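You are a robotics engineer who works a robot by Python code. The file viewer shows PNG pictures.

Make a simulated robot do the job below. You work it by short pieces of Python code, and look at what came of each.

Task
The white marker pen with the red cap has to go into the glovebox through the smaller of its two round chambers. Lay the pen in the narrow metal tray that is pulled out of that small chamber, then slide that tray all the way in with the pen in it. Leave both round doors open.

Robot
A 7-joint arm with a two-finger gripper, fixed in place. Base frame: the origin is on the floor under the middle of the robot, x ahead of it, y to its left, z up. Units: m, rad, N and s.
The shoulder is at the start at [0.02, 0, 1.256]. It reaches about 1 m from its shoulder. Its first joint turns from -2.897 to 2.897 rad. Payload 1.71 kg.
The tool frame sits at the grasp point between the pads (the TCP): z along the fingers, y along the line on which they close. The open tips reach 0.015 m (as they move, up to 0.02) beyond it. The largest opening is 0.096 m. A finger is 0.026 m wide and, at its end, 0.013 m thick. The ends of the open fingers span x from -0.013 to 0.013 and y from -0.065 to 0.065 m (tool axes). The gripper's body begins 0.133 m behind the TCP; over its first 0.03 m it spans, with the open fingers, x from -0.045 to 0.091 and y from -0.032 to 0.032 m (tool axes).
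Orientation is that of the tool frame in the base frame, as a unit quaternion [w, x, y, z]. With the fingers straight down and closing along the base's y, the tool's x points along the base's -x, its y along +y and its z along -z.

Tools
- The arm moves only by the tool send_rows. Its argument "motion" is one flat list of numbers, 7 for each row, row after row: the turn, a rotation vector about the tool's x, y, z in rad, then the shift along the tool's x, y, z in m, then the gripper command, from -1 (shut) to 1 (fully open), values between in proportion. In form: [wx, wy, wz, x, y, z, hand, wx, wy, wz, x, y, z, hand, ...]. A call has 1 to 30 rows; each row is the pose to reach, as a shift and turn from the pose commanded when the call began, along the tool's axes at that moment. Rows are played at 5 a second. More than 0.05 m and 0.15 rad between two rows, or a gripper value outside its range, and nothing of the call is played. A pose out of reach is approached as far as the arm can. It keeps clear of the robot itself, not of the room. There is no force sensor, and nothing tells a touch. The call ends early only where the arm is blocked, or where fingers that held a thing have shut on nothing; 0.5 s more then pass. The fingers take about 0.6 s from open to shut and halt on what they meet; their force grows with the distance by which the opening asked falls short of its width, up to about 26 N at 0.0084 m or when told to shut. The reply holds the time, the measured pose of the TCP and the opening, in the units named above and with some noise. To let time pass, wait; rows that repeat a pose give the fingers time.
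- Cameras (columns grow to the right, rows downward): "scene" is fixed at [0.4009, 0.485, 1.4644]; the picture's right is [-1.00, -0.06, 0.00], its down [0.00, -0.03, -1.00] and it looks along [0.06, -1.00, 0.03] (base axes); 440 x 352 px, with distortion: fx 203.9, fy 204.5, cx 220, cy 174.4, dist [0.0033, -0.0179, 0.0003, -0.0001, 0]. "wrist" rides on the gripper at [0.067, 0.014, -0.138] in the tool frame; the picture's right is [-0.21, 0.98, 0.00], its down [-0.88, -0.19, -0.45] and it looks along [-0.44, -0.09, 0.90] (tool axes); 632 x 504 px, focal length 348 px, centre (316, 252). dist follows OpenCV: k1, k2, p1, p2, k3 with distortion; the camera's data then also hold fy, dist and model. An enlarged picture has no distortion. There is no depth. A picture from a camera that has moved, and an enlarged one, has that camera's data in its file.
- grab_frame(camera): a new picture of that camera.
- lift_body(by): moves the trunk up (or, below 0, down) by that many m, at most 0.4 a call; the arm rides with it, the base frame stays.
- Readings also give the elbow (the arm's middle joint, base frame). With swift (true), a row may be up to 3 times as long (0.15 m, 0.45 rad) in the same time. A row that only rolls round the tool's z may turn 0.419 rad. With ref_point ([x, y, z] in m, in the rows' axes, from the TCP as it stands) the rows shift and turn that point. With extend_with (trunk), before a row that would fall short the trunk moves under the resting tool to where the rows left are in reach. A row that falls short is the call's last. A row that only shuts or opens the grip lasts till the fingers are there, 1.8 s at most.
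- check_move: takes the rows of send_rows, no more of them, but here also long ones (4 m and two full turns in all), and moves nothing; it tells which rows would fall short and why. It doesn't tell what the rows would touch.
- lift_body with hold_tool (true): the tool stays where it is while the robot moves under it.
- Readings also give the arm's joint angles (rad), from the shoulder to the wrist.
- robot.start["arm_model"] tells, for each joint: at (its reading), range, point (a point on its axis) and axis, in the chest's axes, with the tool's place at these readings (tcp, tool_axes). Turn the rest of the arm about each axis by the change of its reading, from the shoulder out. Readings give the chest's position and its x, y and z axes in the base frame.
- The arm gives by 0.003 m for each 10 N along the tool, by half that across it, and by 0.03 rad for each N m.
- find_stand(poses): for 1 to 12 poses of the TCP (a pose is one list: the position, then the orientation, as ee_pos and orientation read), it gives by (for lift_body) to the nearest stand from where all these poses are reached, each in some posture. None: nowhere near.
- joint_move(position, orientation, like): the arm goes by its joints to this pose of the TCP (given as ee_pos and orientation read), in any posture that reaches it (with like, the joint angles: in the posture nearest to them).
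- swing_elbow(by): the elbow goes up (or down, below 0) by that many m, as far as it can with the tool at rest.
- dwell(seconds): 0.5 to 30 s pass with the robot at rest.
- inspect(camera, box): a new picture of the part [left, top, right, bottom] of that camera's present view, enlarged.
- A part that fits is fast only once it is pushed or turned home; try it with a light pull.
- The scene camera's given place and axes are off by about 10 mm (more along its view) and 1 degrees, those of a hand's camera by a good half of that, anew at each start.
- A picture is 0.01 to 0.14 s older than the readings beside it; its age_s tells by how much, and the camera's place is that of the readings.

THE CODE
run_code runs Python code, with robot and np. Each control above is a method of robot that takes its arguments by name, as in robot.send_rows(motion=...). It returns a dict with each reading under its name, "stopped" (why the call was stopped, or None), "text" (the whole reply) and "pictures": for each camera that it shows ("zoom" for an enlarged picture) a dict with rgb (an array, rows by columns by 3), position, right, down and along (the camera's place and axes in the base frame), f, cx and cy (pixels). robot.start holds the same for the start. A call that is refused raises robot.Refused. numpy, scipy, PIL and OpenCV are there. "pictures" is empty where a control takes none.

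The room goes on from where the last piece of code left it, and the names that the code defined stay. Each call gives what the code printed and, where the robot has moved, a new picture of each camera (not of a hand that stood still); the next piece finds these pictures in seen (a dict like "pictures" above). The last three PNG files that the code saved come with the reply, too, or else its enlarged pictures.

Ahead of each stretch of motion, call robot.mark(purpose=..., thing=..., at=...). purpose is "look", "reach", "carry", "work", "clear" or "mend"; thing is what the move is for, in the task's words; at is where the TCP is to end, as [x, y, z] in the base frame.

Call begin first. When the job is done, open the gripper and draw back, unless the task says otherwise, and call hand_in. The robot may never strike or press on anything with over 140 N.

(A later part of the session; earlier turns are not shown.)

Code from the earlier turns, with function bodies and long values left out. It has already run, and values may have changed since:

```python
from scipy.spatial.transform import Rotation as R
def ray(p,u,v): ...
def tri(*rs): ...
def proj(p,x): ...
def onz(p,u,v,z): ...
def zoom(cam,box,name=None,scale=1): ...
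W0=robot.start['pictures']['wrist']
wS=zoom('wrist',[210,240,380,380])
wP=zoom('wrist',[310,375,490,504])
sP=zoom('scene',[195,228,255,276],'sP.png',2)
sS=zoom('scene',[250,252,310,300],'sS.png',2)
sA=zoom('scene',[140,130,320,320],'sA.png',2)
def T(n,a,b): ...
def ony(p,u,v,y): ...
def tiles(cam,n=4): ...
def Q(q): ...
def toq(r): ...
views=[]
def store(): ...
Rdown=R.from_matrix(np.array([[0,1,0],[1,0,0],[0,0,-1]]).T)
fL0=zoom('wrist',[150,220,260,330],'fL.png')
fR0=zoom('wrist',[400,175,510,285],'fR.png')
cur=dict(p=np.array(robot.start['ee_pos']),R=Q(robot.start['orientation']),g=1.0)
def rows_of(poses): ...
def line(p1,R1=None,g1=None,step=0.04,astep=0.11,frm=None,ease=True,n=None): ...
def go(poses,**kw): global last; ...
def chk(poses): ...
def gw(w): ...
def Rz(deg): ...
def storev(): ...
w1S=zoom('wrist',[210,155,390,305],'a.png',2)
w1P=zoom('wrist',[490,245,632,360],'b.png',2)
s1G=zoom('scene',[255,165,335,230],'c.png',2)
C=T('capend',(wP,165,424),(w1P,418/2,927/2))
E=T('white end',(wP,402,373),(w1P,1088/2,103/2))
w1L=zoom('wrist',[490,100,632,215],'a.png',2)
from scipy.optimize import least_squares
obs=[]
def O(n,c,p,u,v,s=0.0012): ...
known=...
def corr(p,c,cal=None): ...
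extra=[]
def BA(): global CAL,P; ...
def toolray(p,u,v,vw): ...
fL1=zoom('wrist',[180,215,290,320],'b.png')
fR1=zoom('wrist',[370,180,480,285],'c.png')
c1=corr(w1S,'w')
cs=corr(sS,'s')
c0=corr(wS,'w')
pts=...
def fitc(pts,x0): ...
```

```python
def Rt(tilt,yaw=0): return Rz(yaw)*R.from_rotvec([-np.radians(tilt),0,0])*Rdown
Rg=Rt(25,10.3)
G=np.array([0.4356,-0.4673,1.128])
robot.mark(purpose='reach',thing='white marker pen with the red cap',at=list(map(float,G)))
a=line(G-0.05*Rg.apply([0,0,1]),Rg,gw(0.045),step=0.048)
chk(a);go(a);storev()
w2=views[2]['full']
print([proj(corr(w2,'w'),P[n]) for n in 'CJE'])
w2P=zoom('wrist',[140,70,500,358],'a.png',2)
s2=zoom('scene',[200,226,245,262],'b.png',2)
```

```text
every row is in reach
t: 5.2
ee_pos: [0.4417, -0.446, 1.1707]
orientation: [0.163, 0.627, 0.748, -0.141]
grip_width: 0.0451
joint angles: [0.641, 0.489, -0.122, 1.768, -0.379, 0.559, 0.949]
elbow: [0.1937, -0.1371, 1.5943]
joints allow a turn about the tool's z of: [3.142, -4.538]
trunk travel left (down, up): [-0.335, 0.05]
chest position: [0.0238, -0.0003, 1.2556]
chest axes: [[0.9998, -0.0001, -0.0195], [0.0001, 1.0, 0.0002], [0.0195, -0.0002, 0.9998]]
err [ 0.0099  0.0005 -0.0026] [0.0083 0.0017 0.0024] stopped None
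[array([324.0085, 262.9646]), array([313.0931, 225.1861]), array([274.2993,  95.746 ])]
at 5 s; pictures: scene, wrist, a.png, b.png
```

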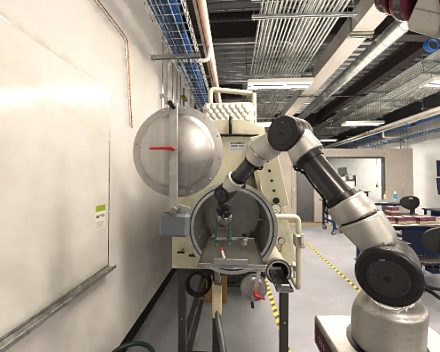

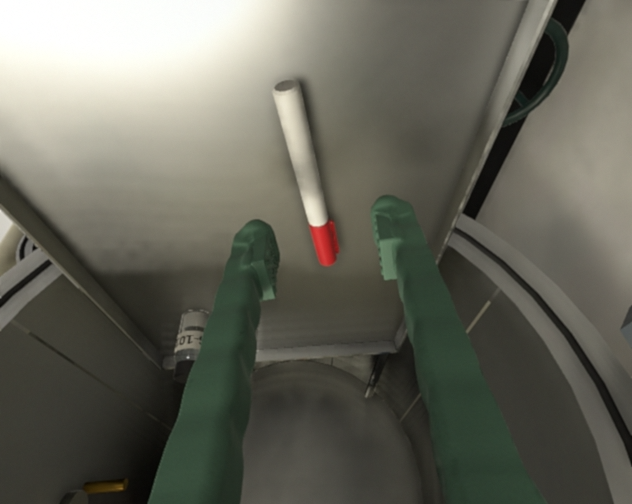

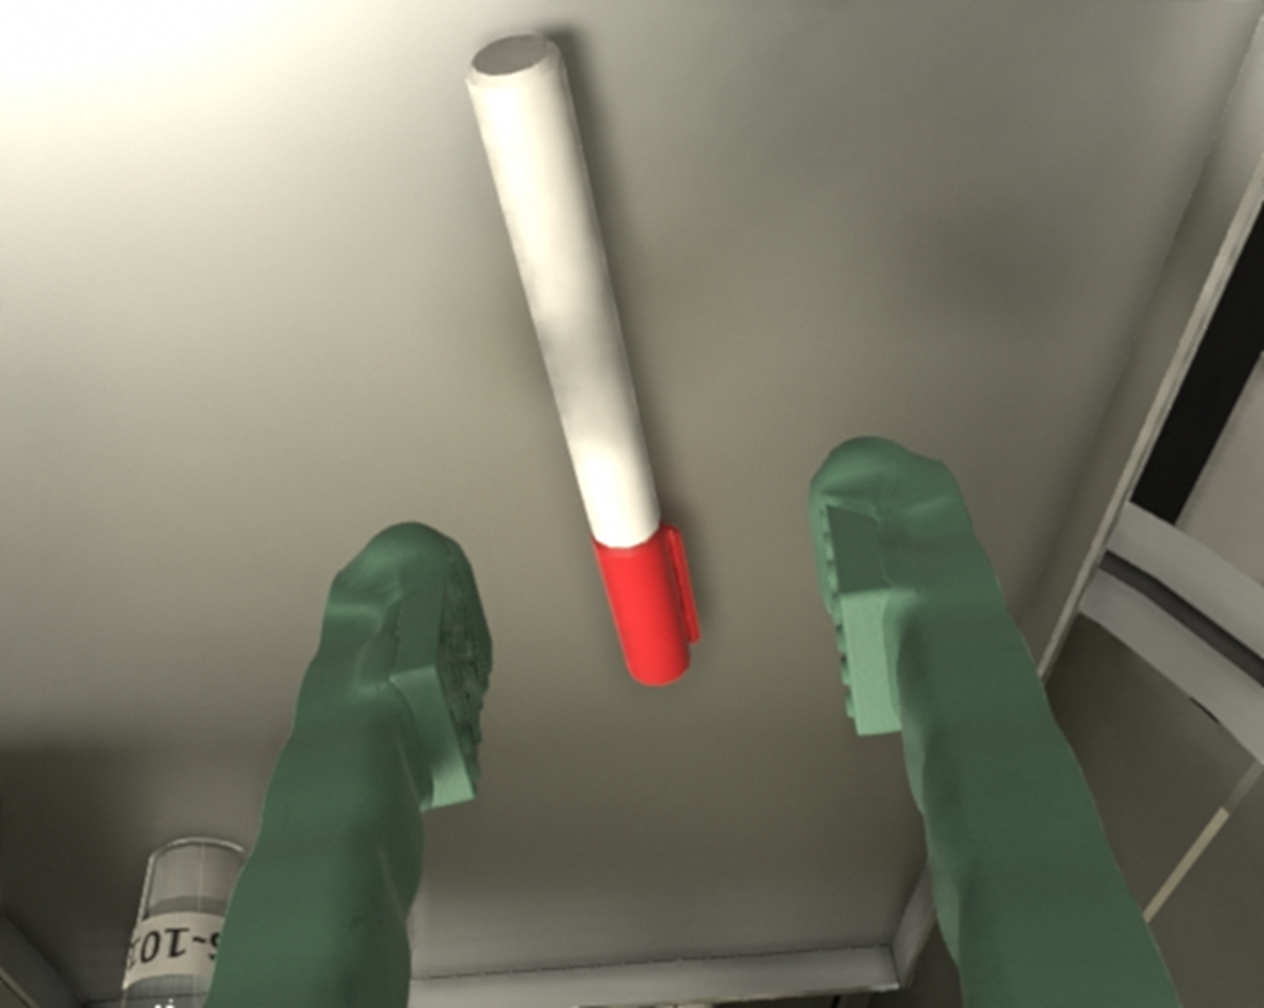

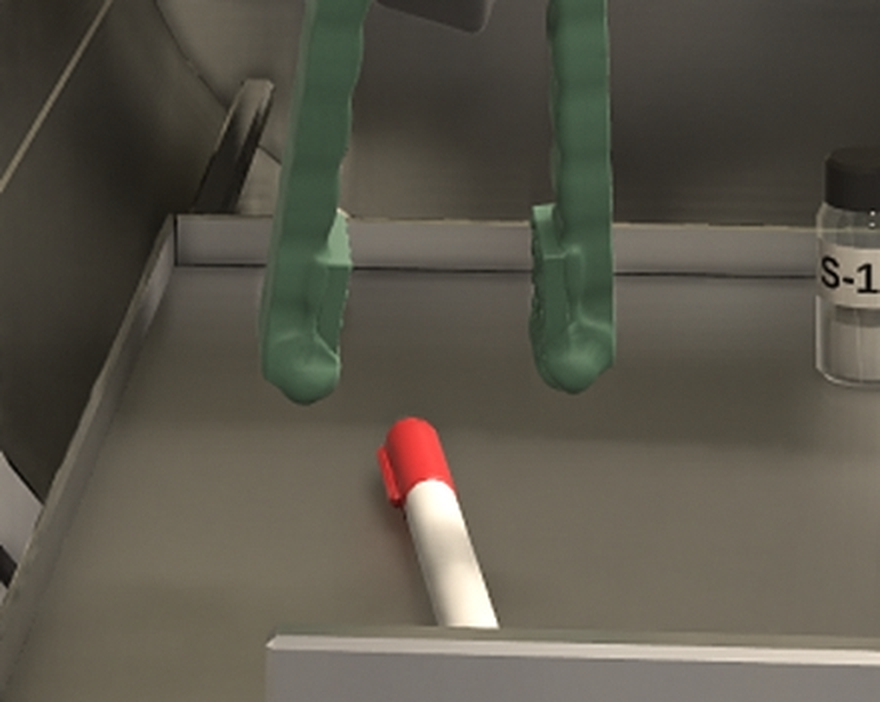

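```python
def Mof(p): return np.array([p['right'],p['down'],p['along']]).T
R0_=Q(robot.start['orientation']);p0_=np.array(robot.start['ee_pos'])
pl=last['pictures']['wrist'] if 'wrist' in last['pictures'] else None
Rtc=R0_.inv()*R.from_matrix(Mof(W0));ptc=R0_.inv().apply(W0['position']-p0_)
print(ptc,Rtc.as_matrix())
if pl is not None:
    print(Q(last['orientation']).inv().apply(pl['position']-last['ee_pos']),(Q(last['orientation']).inv()*R.from_matrix(Mof(pl))).as_matrix())
def tcp_of(p):
    Rr=R.from_matrix(Mof(p))*Rtc.inv();return p['position']-Rr.apply(ptc),Rr
print('cmd',cur['p'])
for p in [w2,views[2]['tiles'][0],views[2]['tiles'][-1],w2P,seen['wrist'],robot.grab_frame(camera='wrist')['pictures']['wrist']]:
    a_,b_=tcp_of(p);print(a_,(cur['R'].inv()*b_).as_rotvec())
for p in [views[1]['full'],w1S,w1P,w1L,fL1]: print(tcp_of(p)[0])
w2P=zoom('wrist',[140,70,500,358],'a.png',2)
s2=zoom('scene',[200,226,245,262],'b.png',2)
print(tcp_of(w2P)[0])
```

```text
[ 0.0661  0.0136 -0.1389] [[-0.2101 -0.8763 -0.4335]
 [ 0.9777 -0.1884 -0.0929]
 [-0.0002 -0.4434  0.8963]]
cmd [ 0.4318 -0.4465  1.1733]
[ 0.443  -0.4467  1.1685] [ 0.0096 -0.0025 -0.0021]
[ 0.443  -0.4467  1.1685] [ 0.0096 -0.0025 -0.0021]
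[ 0.443  -0.4467  1.1685] [ 0.0096 -0.0025 -0.0021]
[ 0.443  -0.4467  1.1685] [ 0.0096 -0.0025 -0.0021]
[ 0.443  -0.4467  1.1685] [ 0.0096 -0.0025 -0.0021]
[ 0.443  -0.4467  1.1685] [ 0.0096 -0.0025 -0.0021]
[ 0.1206 -0.4643  1.2889]
[ 0.1206 -0.4643  1.2889]
[ 0.1206 -0.4643  1.2889]
[ 0.1206 -0.4643  1.2889]
[ 0.1206 -0.4643  1.2889]
[ 0.443  -0.4467  1.1685]
at 5 s; pictures: a.png, b.png
```

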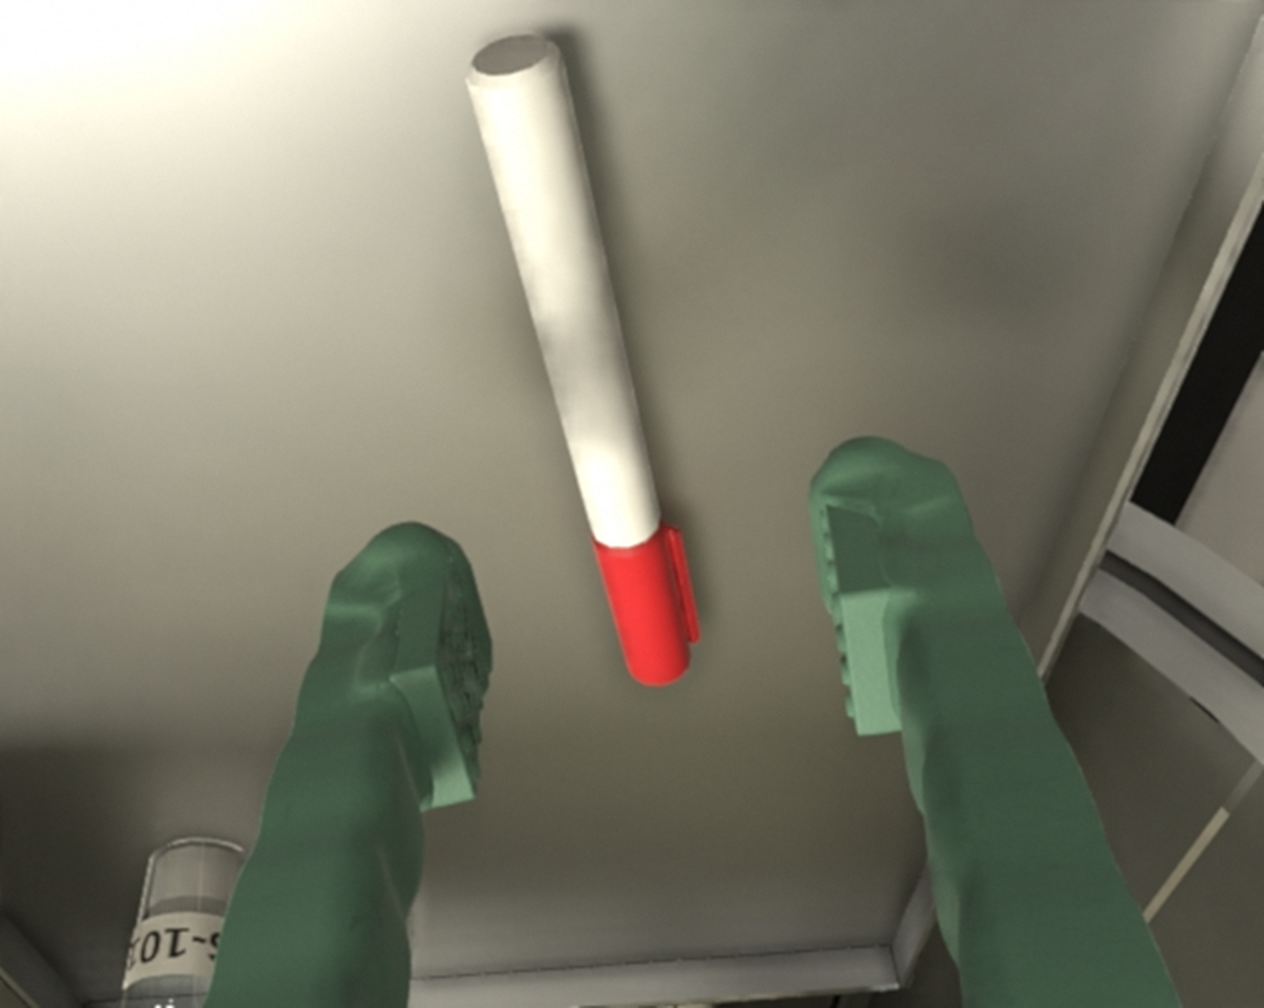

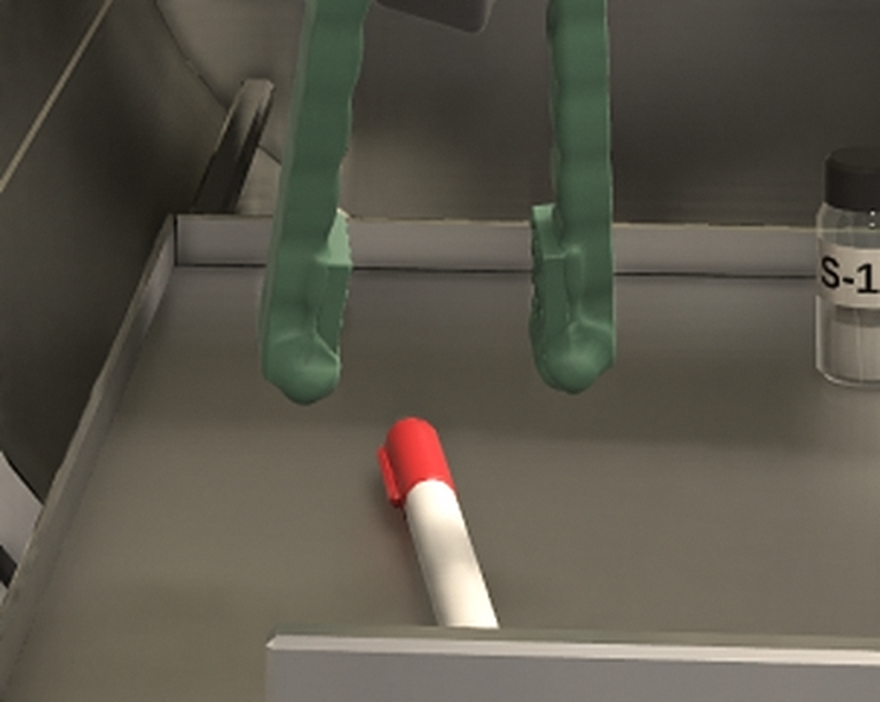

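```python
for v in views: v['p'],v['R']=tcp_of(v['full'])
O('E','w',w2P,511/2,55/2,0.002);O('J','w',w2P,628/2,531/2,0.003);O('C','w',w2P,659/2,664/2,0.003)
v2=views[2]
# finger tips in the scene camera (lowest points)
for sgn,(u,v) in ((1,(305,404)),(-1,(573,393))):
    X=v2['p']+v2['R'].apply([0.005,sgn*0.029,0.011])+np.array([0,-0.0026,-0.0076])
    print(X,proj(corr(s2,'s'),X)*2,(u,v))
    known.append((X,'s',s2,u/2,v/2,0.0015))
# symmetry of pad corners in the tool frame
pairs=[(views[0],fL0,(357,240),fR0,(222,266)),(views[0],fL0,(421,410),fR0,(230,458)),
       (views[1],fL1,(338,243),fR1,(222,266)),(views[1],fL1,(401,421),fR1,(241,464)),
       (v2,w2P,(435/2,668/2),w2P,(840/2,595/2)),(v2,w2P,(474/2,797/2),w2P,(858/2,735/2))]
def padpt(x,vw,pa,a,pb,b):
    o1,d1=toolray(corr(pa,'w',x),*a,vw);o2,d2=toolray(corr(pb,'w',x),*b,vw)
    m=np.array([1,-1,1]);o1=o1*m;d1=d1*m
    n=np.cross(d1,d2);n/=np.linalg.norm(n)
    return tri((o1,d1),(o2,d2))[0],(o2-o1)@n
def sym(x,Pp):
    pp=[padpt(x,*q) for q in pairs];r=[e/0.0004 for _,e in pp]
    for i in (0,2,4):
        a_,b_=pp[i][0],pp[i+1][0]
        r+=[(a_[0]+b_[0])/2/0.0015,(a_[2]-b_[2])/0.003]
    return r
extra[:]=[sym]
s=BA()
for q in pairs: print(padpt(CAL,*q))
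d=P['E']-P['C'];print(np.linalg.norm(d),np.degrees(np.arctan2(-d[0],d[1])))
```

```text
[ 0.4715 -0.4444  1.1486] [289.4166 417.8983] (305, 404)
[ 0.4144 -0.4546  1.1491] [538.2826 406.4212] (573, 393)
cost 20.936384258368218 max 3.4080956055634157 
cal [-0.0052 -0.0023 -0.0148 -0.0026  0.0014  0.0003 -0.0004 -0.0046 -0.0063
  0.0031  0.0172 -0.0097] 
sd [0.0015 0.002  0.0021 0.0004 0.0015 0.0018 0.0065 0.0055 0.0032 0.0057
 0.0063 0.0043]
C [ 0.4522 -0.5372  1.1085] [0.0008 0.0017 0.0013]
E [ 0.4297 -0.4058  1.1074] [0.0004 0.0018 0.0013]
Ha [ 0.1192 -0.52    0.9495] [0.0008 0.0013 0.0017]
Hb [ 0.1595 -0.5194  0.9492] [0.0008 0.0013 0.0016]
J [ 0.445  -0.4948  1.1084] [0.0007 0.0017 0.0013]
La [ 0.2691 -0.3389  1.1147] [0.0011 0.0016 0.0013]
Lab [ 0.268  -0.3389  1.0986] [0.0011 0.0016 0.0013]
Lb [ 0.5356 -0.3394  1.114 ] [0.0014 0.0023 0.0013]
Sa [ 0.1009 -0.5253  0.929 ] [0.0008 0.0011 0.0017]
Sb [ 0.1787 -0.5258  0.9286] [0.0008 0.0013 0.0017]
foot [ 0.0255 -1.0161 -0.0246] [0.0056 0.0162 0.0392]
red [ 0.2282 -0.5801  0.8494] [0.0012 0.0016 0.0029]
(array([ 0.0083,  0.0414, -0.0246]), np.float64(0.00016026949871641053))
(array([-0.0082,  0.0408, -0.0263]), np.float64(6.890476962226718e-05))
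(array([ 0.0087,  0.0314, -0.0234]), np.float64(0.00030935963907635075))
(array([-0.0094,  0.0316, -0.0225]), np.float64(3.473768175656402e-05))
(array([ 0.0085,  0.022 , -0.0228]), np.float64(0.00013314175026333898))
(array([-0.0083,  0.0219, -0.0235]), np.float64(-0.00018869721207552897))
0.13330265220483972 9.680775167697256
at 5 s; pictures: none, as the robot has not moved
```

```python
c2=corr(w2P,'w')
print('dia',np.hypot(563-467,82-58)/2/c2['f']*((P['E']-c2['position'])@c2['along']),np.hypot(665-594,540-525)/2/c2['f']*((P['J']-c2['position'])@c2['along']))
print('pad front',padpt(CAL,v2,w2P,(443/2,590/2),w2P,(827/2,507/2)))
Rg=Rt(25,9.7)
G=np.array([0.4398,-0.465,1.1227])
robot.mark(purpose='reach',thing='white marker pen with the red cap',at=list(map(float,G)))
go(line(G-0.016*Rg.apply([0,0,1]),Rg,gw(0.04),n=4))
w3=zoom('wrist',[140,70,500,358],'a.png',2)
s3=zoom('scene',[205,236,241,265],'b.png',2)
print(tcp_of(w3)[0],cur['p'])
```

```text
dia 0.012964430202554335 0.013647653481678445
pad front (array([ 0.0098,  0.0238, -0.0029]), np.float64(0.0014749656406610695))
t: 7.0
ee_pos: [0.4417, -0.4576, 1.137]
orientation: [0.165, 0.627, 0.748, -0.141]
grip_width: 0.0413
joint angles: [0.642, 0.559, -0.14, 1.765, -0.386, 0.49, 0.965]
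elbow: [0.213, -0.1502, 1.5777]
joints allow a turn about the tool's z of: [3.142, -4.538]
trunk travel left (down, up): [-0.335, 0.05]
chest position: [0.0207, 0.0004, 1.2559]
chest axes: [[0.9999, 0.0, -0.0166], [0.0, 1.0, 0.0], [0.0166, 0.0, 0.9999]]
err [ 0.003   0.0007 -0.0002] [ 0.0014 -0.0013 -0.0066] stopped None
[ 0.4423 -0.4589  1.1348] [ 0.4387 -0.4583  1.1372]
at 7 s; pictures: scene, wrist, a.png, b.png
```

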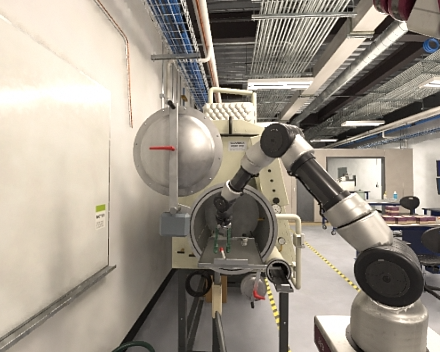

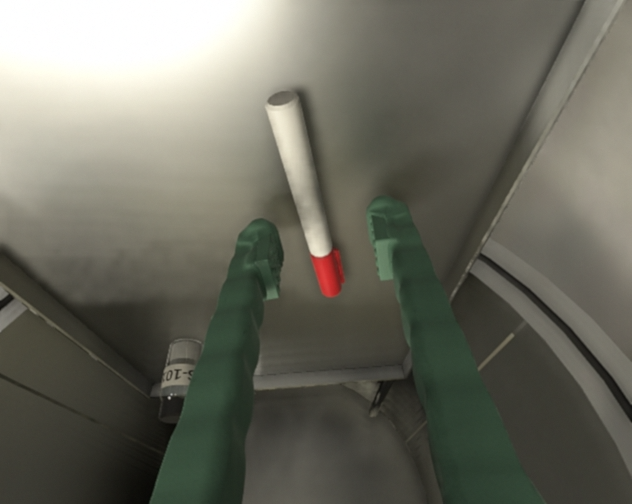

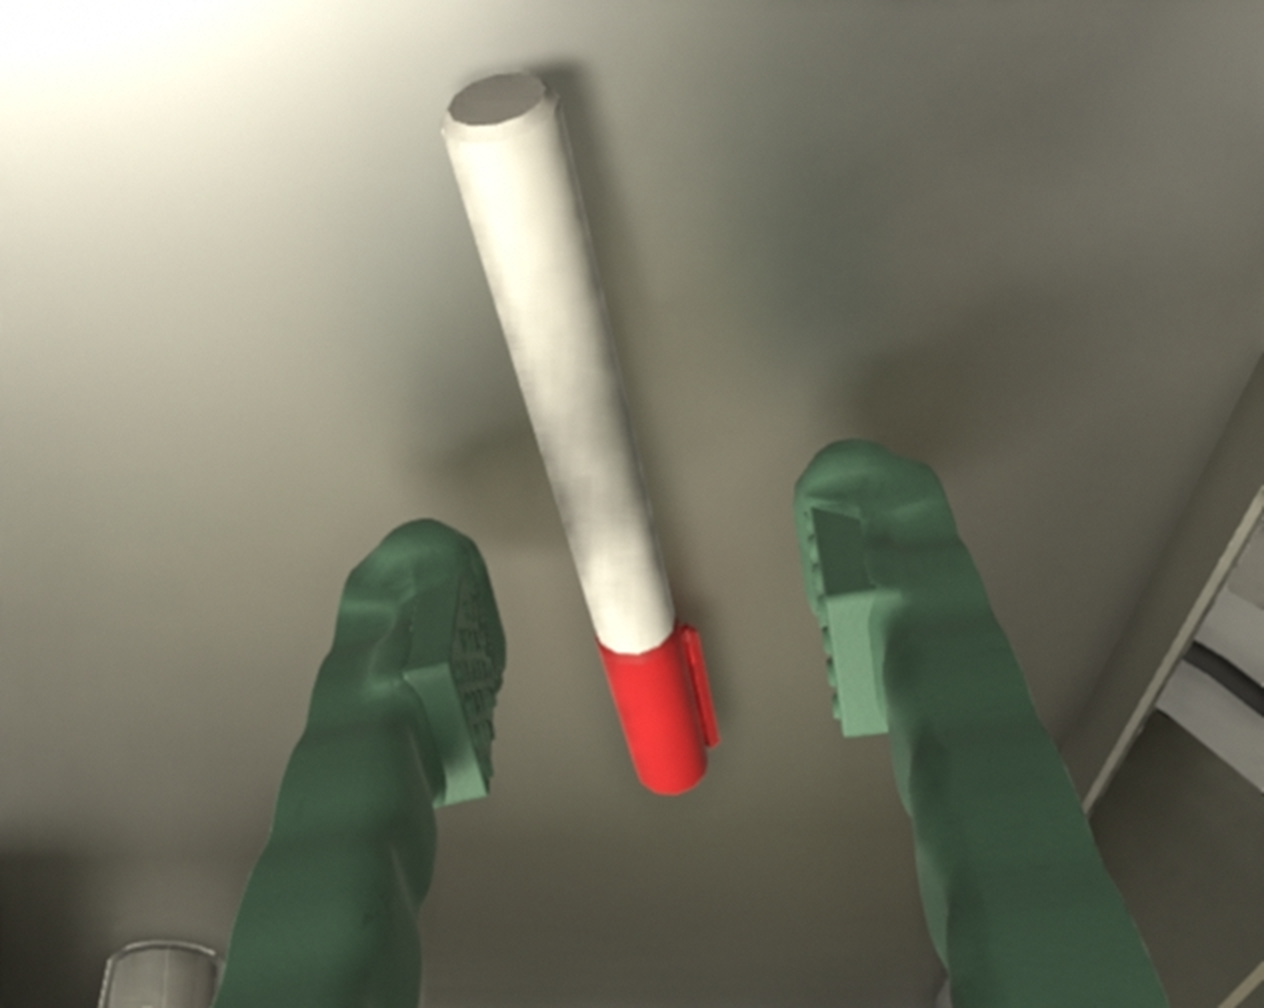

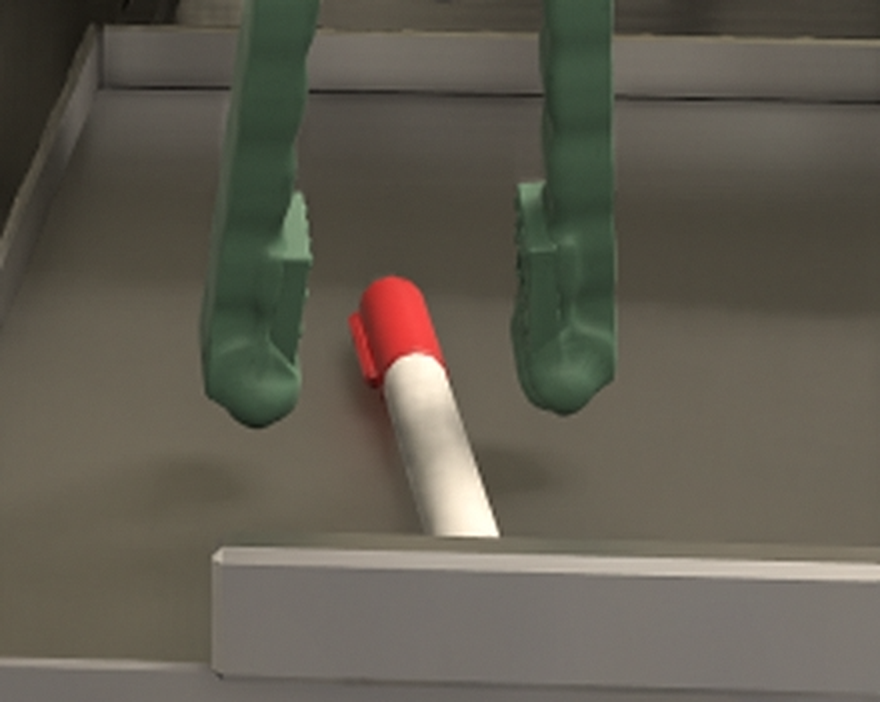

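```python
v3=dict(zip(('p','R'),tcp_of(w3)))
O('E','w',w3,498/2,99/2,0.002);O('J','w',w3,637/2,634/2,0.003);O('C','w',w3,673/2,769/2,0.003)
O('J','s',s3,413/2,378/2,0.0008);O('C','s',s3,391/2,305/2,0.0008)
s=BA()
print([ (n,proj(corr(s3,'s'),P[n])*2) for n in 'CJE'])
print([ (n,proj(corr(w3,'w'),P[n])*2) for n in 'CJE'])
# finger features seen by both cameras (pad rear +x corner, pad front corner, bulge centre)
for n,a_,b_ in (('rear +y',(827,596),(309,259)),('rear -y',(448,666),(526,250)),('front +y',(812,507),(294,362)),('front -y',(458,588),(529,350)),('bulge +y',(848,492),(261,388)),('bulge -y',(428,570),(563,375))):
    x,e=tri(ray(corr(w3,'w'),a_[0]/2,a_[1]/2),ray(corr(s3,'s'),b_[0]/2,b_[1]/2));print(n,x,v3['R'].inv().apply(x-v3['p']),e[0])
for sgn in (1,-1):
    print(proj(corr(s3,'s'),v3['p']+v3['R'].apply([0.0085,sgn*0.0205,-0.0228]))*2, proj(corr(s3,'s'),v3['p']+v3['R'].apply([0.005,sgn*0.028,0.011])+np.array([0,-0.0026,-0.0076]))*2)
```

```text
cost 28.519852488678612 max 4.043066583296475 
cal [-0.0053 -0.0026 -0.0159 -0.0026  0.0015  0.     -0.001  -0.0041 -0.0071
  0.0034  0.0178 -0.0064] 
sd [0.0014 0.0019 0.0021 0.0004 0.0015 0.0017 0.0062 0.0054 0.0031 0.0056
 0.0061 0.004 ]
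C [ 0.4512 -0.5367  1.1094] [0.0007 0.0017 0.0012]
E [ 0.4285 -0.4054  1.1082] [0.0006 0.0017 0.0011]
Ha [ 0.1189 -0.5201  0.9501] [0.0008 0.0013 0.0017]
Hb [ 0.1593 -0.5194  0.9498] [0.0008 0.0013 0.0016]
J [ 0.444  -0.4944  1.1094] [0.0007 0.0017 0.0011]
La [ 0.2687 -0.3389  1.1151] [0.0011 0.0016 0.0012]
Lab [ 0.2676 -0.3389  1.099 ] [0.0011 0.0016 0.0013]
Lb [ 0.5344 -0.3391  1.1145] [0.0014 0.0022 0.0012]
Sa [ 0.1007 -0.5255  0.9296] [0.0008 0.0011 0.0017]
Sb [ 0.1784 -0.5259  0.9292] [0.0008 0.0012 0.0017]
foot [ 0.0252 -1.0159 -0.0212] [0.0055 0.0159 0.0388]
red [ 0.2278 -0.58    0.8502] [0.0012 0.0016 0.0029]
[('C', array([391.4053, 306.8089])), ('J', array([415.8973, 378.7643])), ('E', array([477.3602, 559.2216]))]
[('C', array([677.6312, 767.2247])), ('J', array([641.7448, 629.4448])), ('E', array([501.1839,  99.3176]))]
rear +y [ 0.4612 -0.4418  1.1488] [ 0.0063  0.0216 -0.0185] 0.0005502377307922827
rear -y [ 0.42   -0.4469  1.1506] [ 0.0076 -0.0199 -0.0208] 0.0012871393144492595
front +y [ 0.4644 -0.4505  1.1267] [0.0073 0.0233 0.0054] 0.0006168110601309409
front -y [ 0.4195 -0.4604  1.1275] [ 0.0055 -0.0226  0.0057] 0.0014267627820695227
bulge +y [ 0.4709 -0.4549  1.1201] [0.0052 0.029  0.0137] 0.0006759094929170195
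bulge -y [ 0.4141 -0.4635  1.1216] [ 0.0061 -0.0285  0.0119] 0.00039474533059736367
[319.4838 250.5797] [270.7713 413.3616]
[537.0371 242.7422] [562.0499 401.7605]
at 7 s; pictures: none, as the robot has not moved
```

```python
G=np.array([0.4378,-0.4635,1.1262])
robot.mark(purpose='reach',thing='white marker pen with the red cap',at=list(map(float,G)))
go(line(G,Rg,gw(0.032),n=3))
w4=zoom('wrist',[140,70,500,358],'a.png',2)
s4=zoom('scene',[205,236,241,265],'b.png',2)
print(tcp_of(w4)[0],cur['p'])
```

```text
t: 8.1
ee_pos: [0.4396, -0.4645, 1.1268]
orientation: [0.165, 0.631, 0.744, -0.144]
grip_width: 0.0313
joint angles: [0.644, 0.579, -0.148, 1.759, -0.387, 0.475, 0.972]
elbow: [0.217, -0.1558, 1.5702]
joints allow a turn about the tool's z of: [3.142, -4.538]
trunk travel left (down, up): [-0.335, 0.05]
chest position: [0.0207, 0.0003, 1.2559]
chest axes: [[0.9999, 0.0, -0.0166], [0.0, 1.0, 0.0], [0.0166, 0.0, 0.9999]]
err [ 0.0018 -0.001   0.0006] [ 0.0083 -0.0053  0.0035] stopped None
[ 0.4406 -0.4649  1.1247] [ 0.4378 -0.4635  1.1262]
at 8 s; pictures: scene, wrist, a.png, b.png
```

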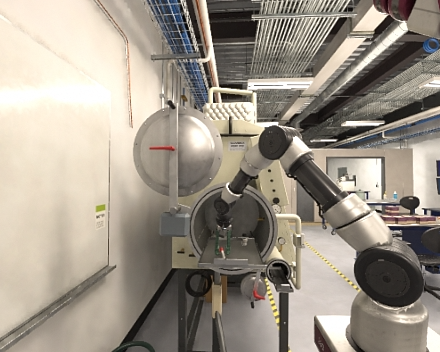

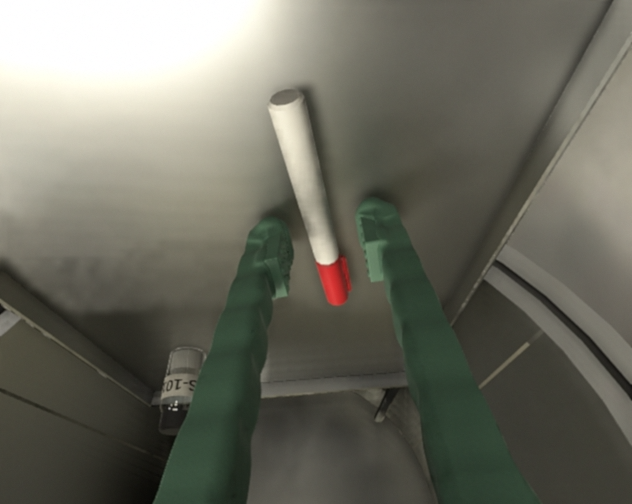

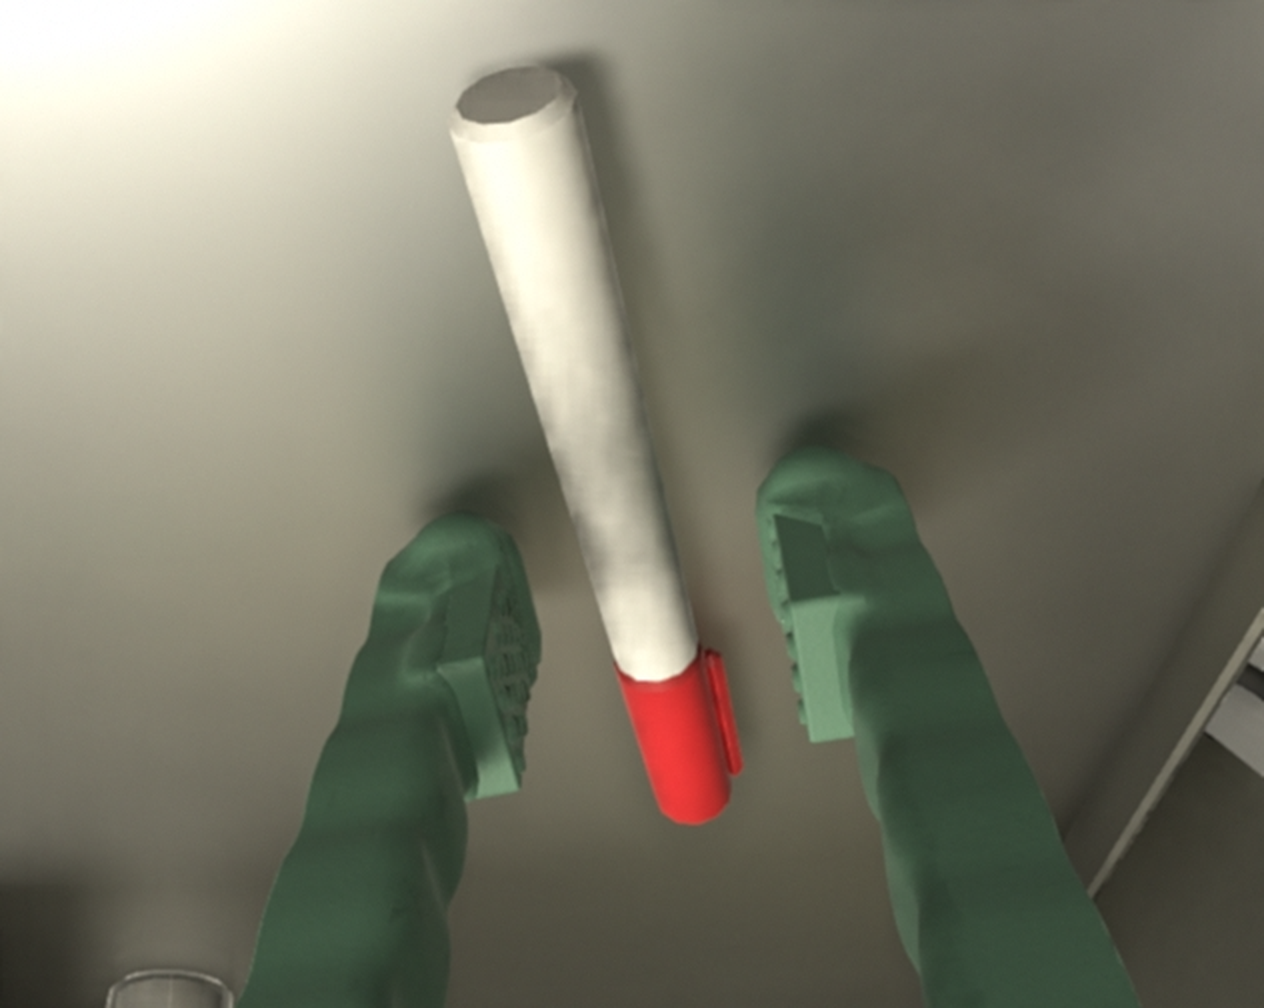

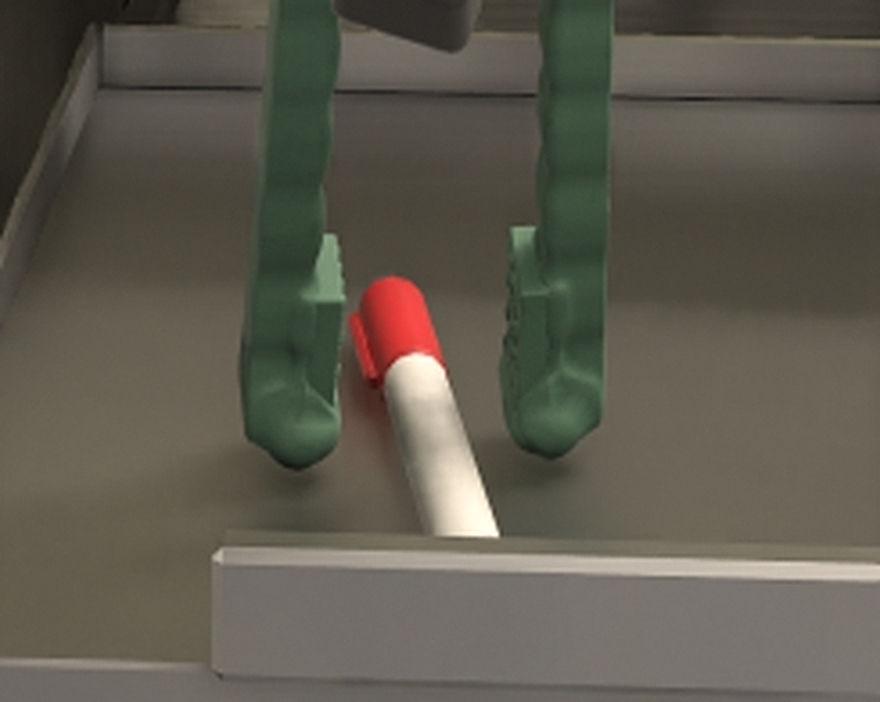

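```python
go([(cur['p'],cur['R'],-1.0)])
w5=zoom('wrist',[140,70,500,358],'a.png',2)
s5=zoom('scene',[205,236,241,265],'b.png',2)
print(tcp_of(w5)[0],cur['p'])
```

```text
t: 8.7
ee_pos: [0.4395, -0.4644, 1.1266]
orientation: [0.167, 0.632, 0.744, -0.141]
grip_width: 0.0119
joint angles: [0.648, 0.578, -0.147, 1.766, -0.386, 0.464, 0.972]
elbow: [0.2144, -0.1571, 1.5724]
joints allow a turn about the tool's z of: [3.142, -4.538]
trunk travel left (down, up): [-0.335, 0.05]
chest position: [0.0207, 0.0003, 1.2558]
chest axes: [[0.9999, 0.0, -0.0166], [0.0, 1.0, 0.0], [0.0166, 0.0, 0.9999]]
err [ 0.0017 -0.0009  0.0004] [ 0.0016 -0.0042  0.0065] stopped None
[ 0.4401 -0.4643  1.125 ] [ 0.4378 -0.4635  1.1262]
at 9 s; pictures: scene, wrist, a.png, b.png
```

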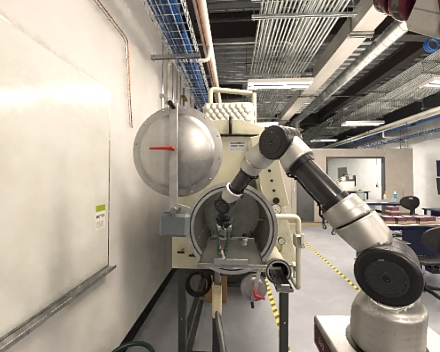

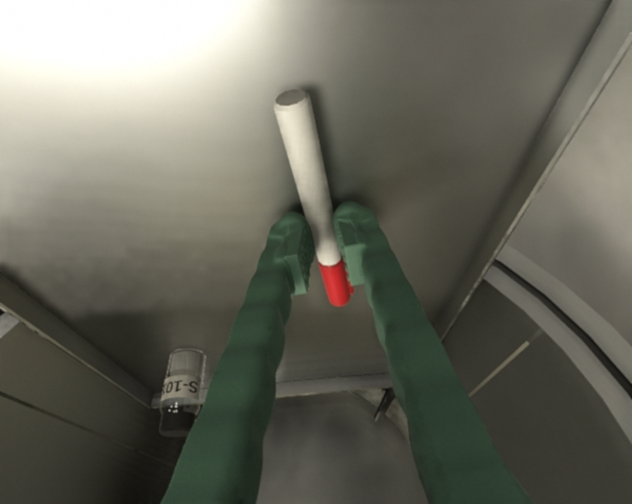

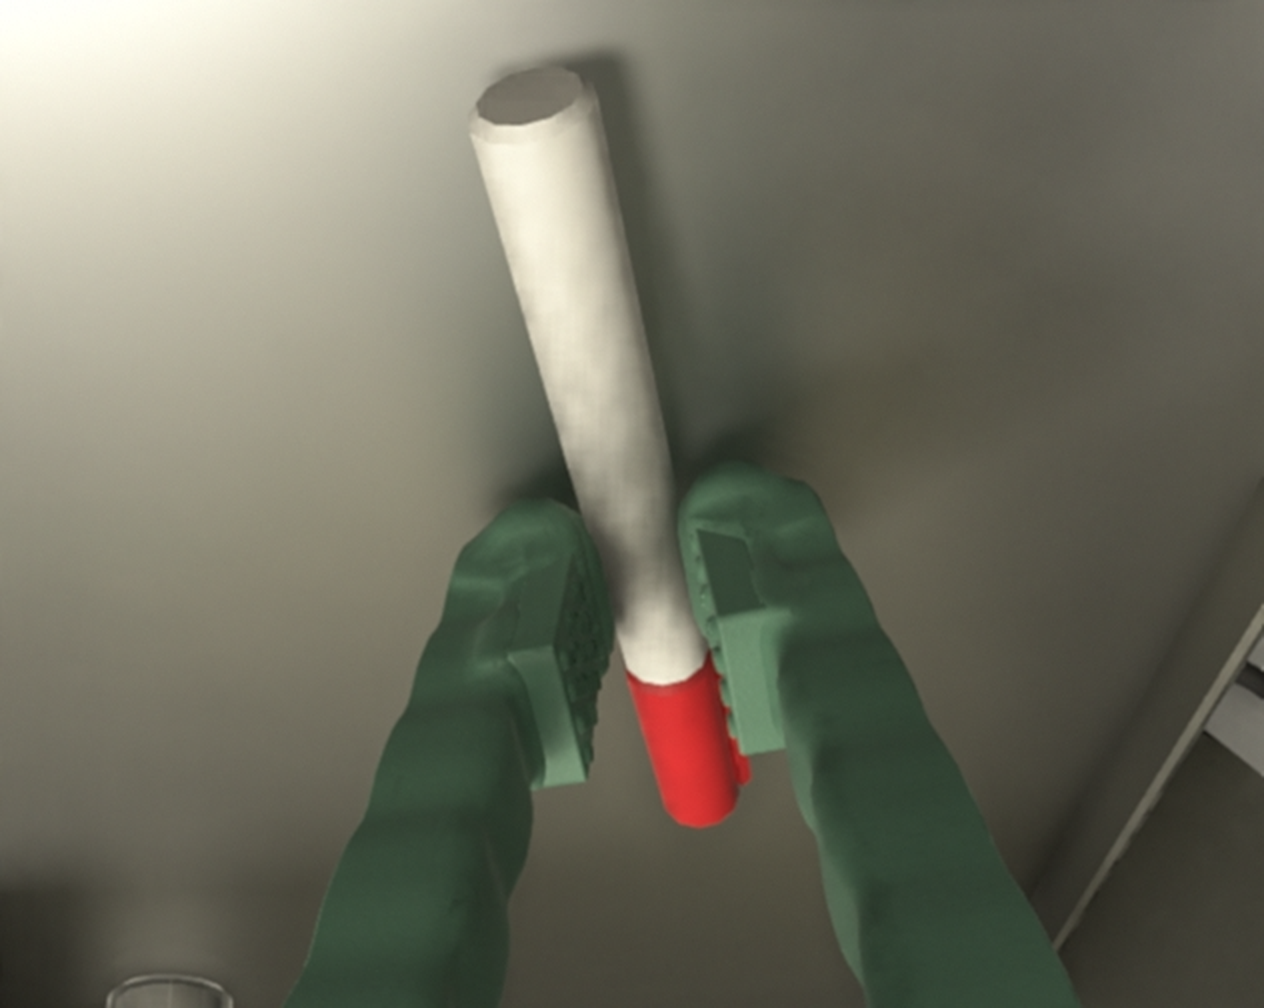

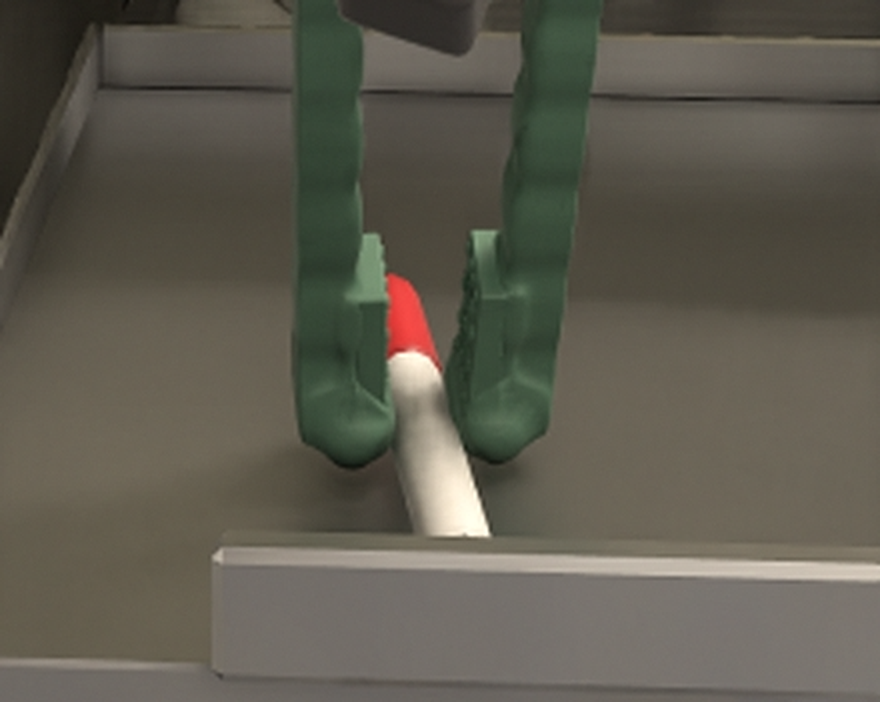

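```python
c1f=corr(views[1]['full'],'w');csA=corr(sA,'s');c0f=corr(W0,'w')
print('L mouth',onz(corr(wP,'w'),68,221,1.115))
robot.mark(purpose='carry',thing='white marker pen with the red cap',at=[0.1395,-0.604,0.941])
go(line([0.425,-0.455,1.18],Rt(25,8),n=4))
w6=zoom('wrist',[140,70,500,358],'a.png',2)
s6=zoom('scene',[200,226,245,262],'b.png',2)
```

```text
L mouth [ 0.2688 -0.5584  1.115 ]
t: 10.0
ee_pos: [0.4267, -0.454, 1.1811]
orientation: [0.163, 0.642, 0.735, -0.143]
grip_width: 0.0119
joint angles: [0.646, 0.471, -0.145, 1.765, -0.356, 0.579, 0.942]
elbow: [0.1922, -0.1374, 1.5985]
joints allow a turn about the tool's z of: [3.142, -4.538]
trunk travel left (down, up): [-0.335, 0.05]
chest position: [0.0206, 0.0003, 1.2558]
chest axes: [[0.9999, 0.0, -0.0165], [0.0, 1.0, 0.0001], [0.0165, -0.0001, 0.9999]]
err [0.0017 0.001  0.0011] [ 0.0029 -0.0009  0.0041] stopped None
at 10 s; pictures: scene, wrist, a.png, b.png
```

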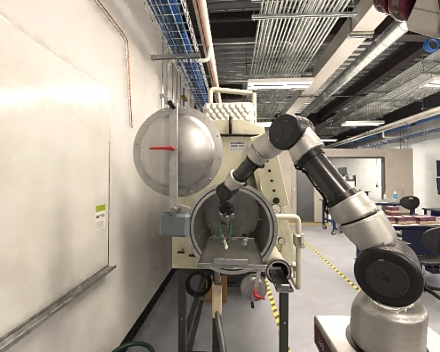

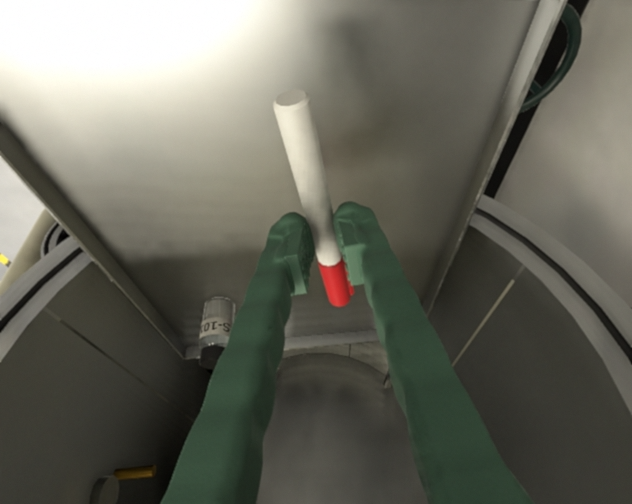

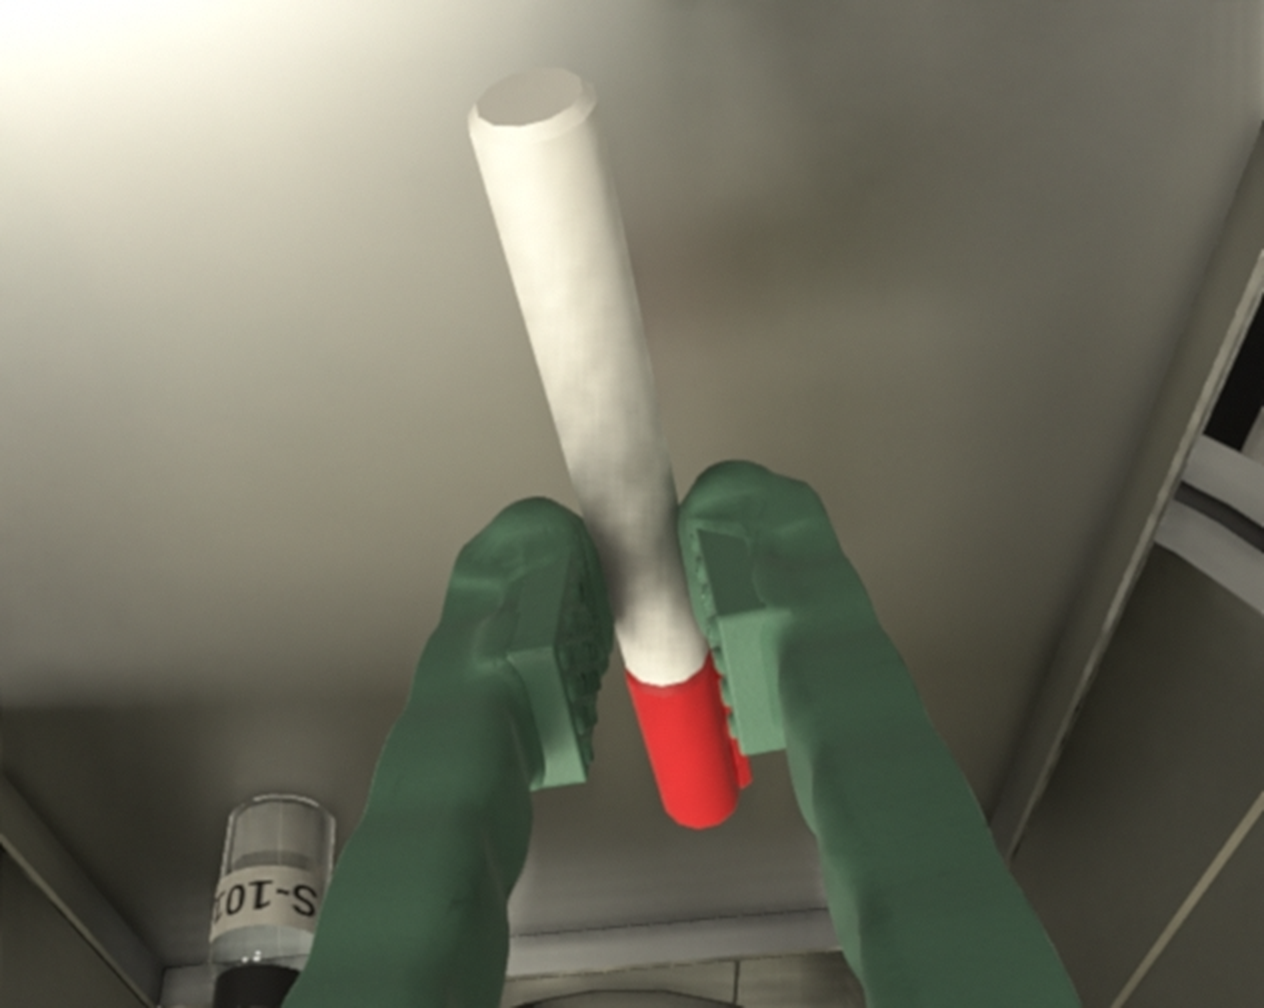

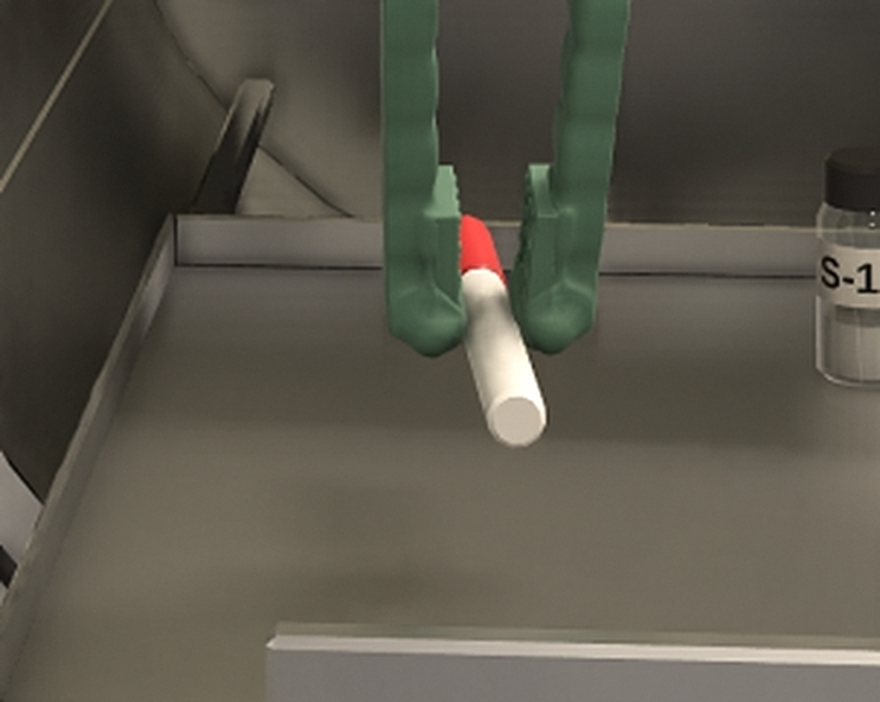

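```python
from scipy.interpolate import BSpline
def curve(ctrl,R1=None,g1=None,step=0.04,n=None):
    c=np.array([cur['p']]+[np.array(x,float) for x in ctrl]);k=2
    t=np.concatenate([[0]*k,np.linspace(0,1,len(c)-k+1),[1]*k])
    pts=BSpline(t,c,k)(np.linspace(0,1,400));L=np.concatenate([[0],np.cumsum(np.linalg.norm(np.diff(pts,axis=0),axis=1))])
    R1=cur['R'] if R1 is None else R1;g1=cur['g'] if g1 is None else g1
    rv=(cur['R'].inv()*R1).as_rotvec()
    n=n or int(np.ceil(1.35*L[-1]/step));out=[]
    for i in range(1,n+1):
        s=i/n;s=0.3*s+0.7*(3*s*s-2*s**3)
        out.append((np.array([np.interp(s*L[-1],L,pts[:,j]) for j in range(3)]),cur['R']*R.from_rotvec(rv*s),cur['g']+(g1-cur['g'])*s))
    return out
a=curve([[0.26,-0.455,1.185],[0.14,-0.46,1.17],[0.139,-0.50,1.07],[0.139,-0.56,1.005]],Rt(25,0),step=0.04)
for p,_,_ in a: print(p)
chk(a);go(a)
w7f=robot.grab_frame(camera='wrist')['pictures']['wrist']
w7=zoom('wrist',[140,70,500,358],'a.png',2)
s7=zoom('scene',[250,244,316,297],'b.png',2)
print(tcp_of(w7)[0],cur['p'])
```

```text
[ 0.4127 -0.455   1.1804]
[ 0.3938 -0.455   1.1809]
[ 0.3692 -0.4551  1.1814]
[ 0.3398 -0.4552  1.1818]
[ 0.3066 -0.4554  1.182 ]
[ 0.2706 -0.4558  1.1816]
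[ 0.2328 -0.4565  1.1803]
[ 0.1941 -0.4578  1.1766]
[ 0.1587 -0.4631  1.1627]
[ 0.1407 -0.475   1.1325]
[ 0.1393 -0.4895  1.0997]
[ 0.1391 -0.5066  1.0713]
[ 0.1391 -0.5238  1.0475]
[ 0.139  -0.5393  1.0284]
[ 0.139  -0.5517  1.0141]
[ 0.139 -0.56   1.005]
every row is in reach
t: 13.6
ee_pos: [0.1417, -0.5612, 1.0054]
orientation: [0.151, 0.692, 0.688, -0.154]
grip_width: 0.0126
joint angles: [1.234, 0.721, -0.15, 2.014, -0.286, -0.016, 0.543]
elbow: [0.1103, -0.2805, 1.5335]
joints allow a turn about the tool's z of: [5.585, -6.109]
trunk travel left (down, up): [-0.335, 0.05]
chest position: [0.0209, -0.0, 1.256]
chest axes: [[0.9999, 0.0, -0.0168], [0.0, 1.0, 0.0003], [0.0168, -0.0003, 0.9999]]
err [ 0.0027 -0.0012  0.0004] [0.0054 0.0013 0.0046] stopped None
[ 0.1416 -0.5611  1.0035] [ 0.139 -0.56   1.005]
at 14 s; pictures: scene, wrist, a.png, b.png
```

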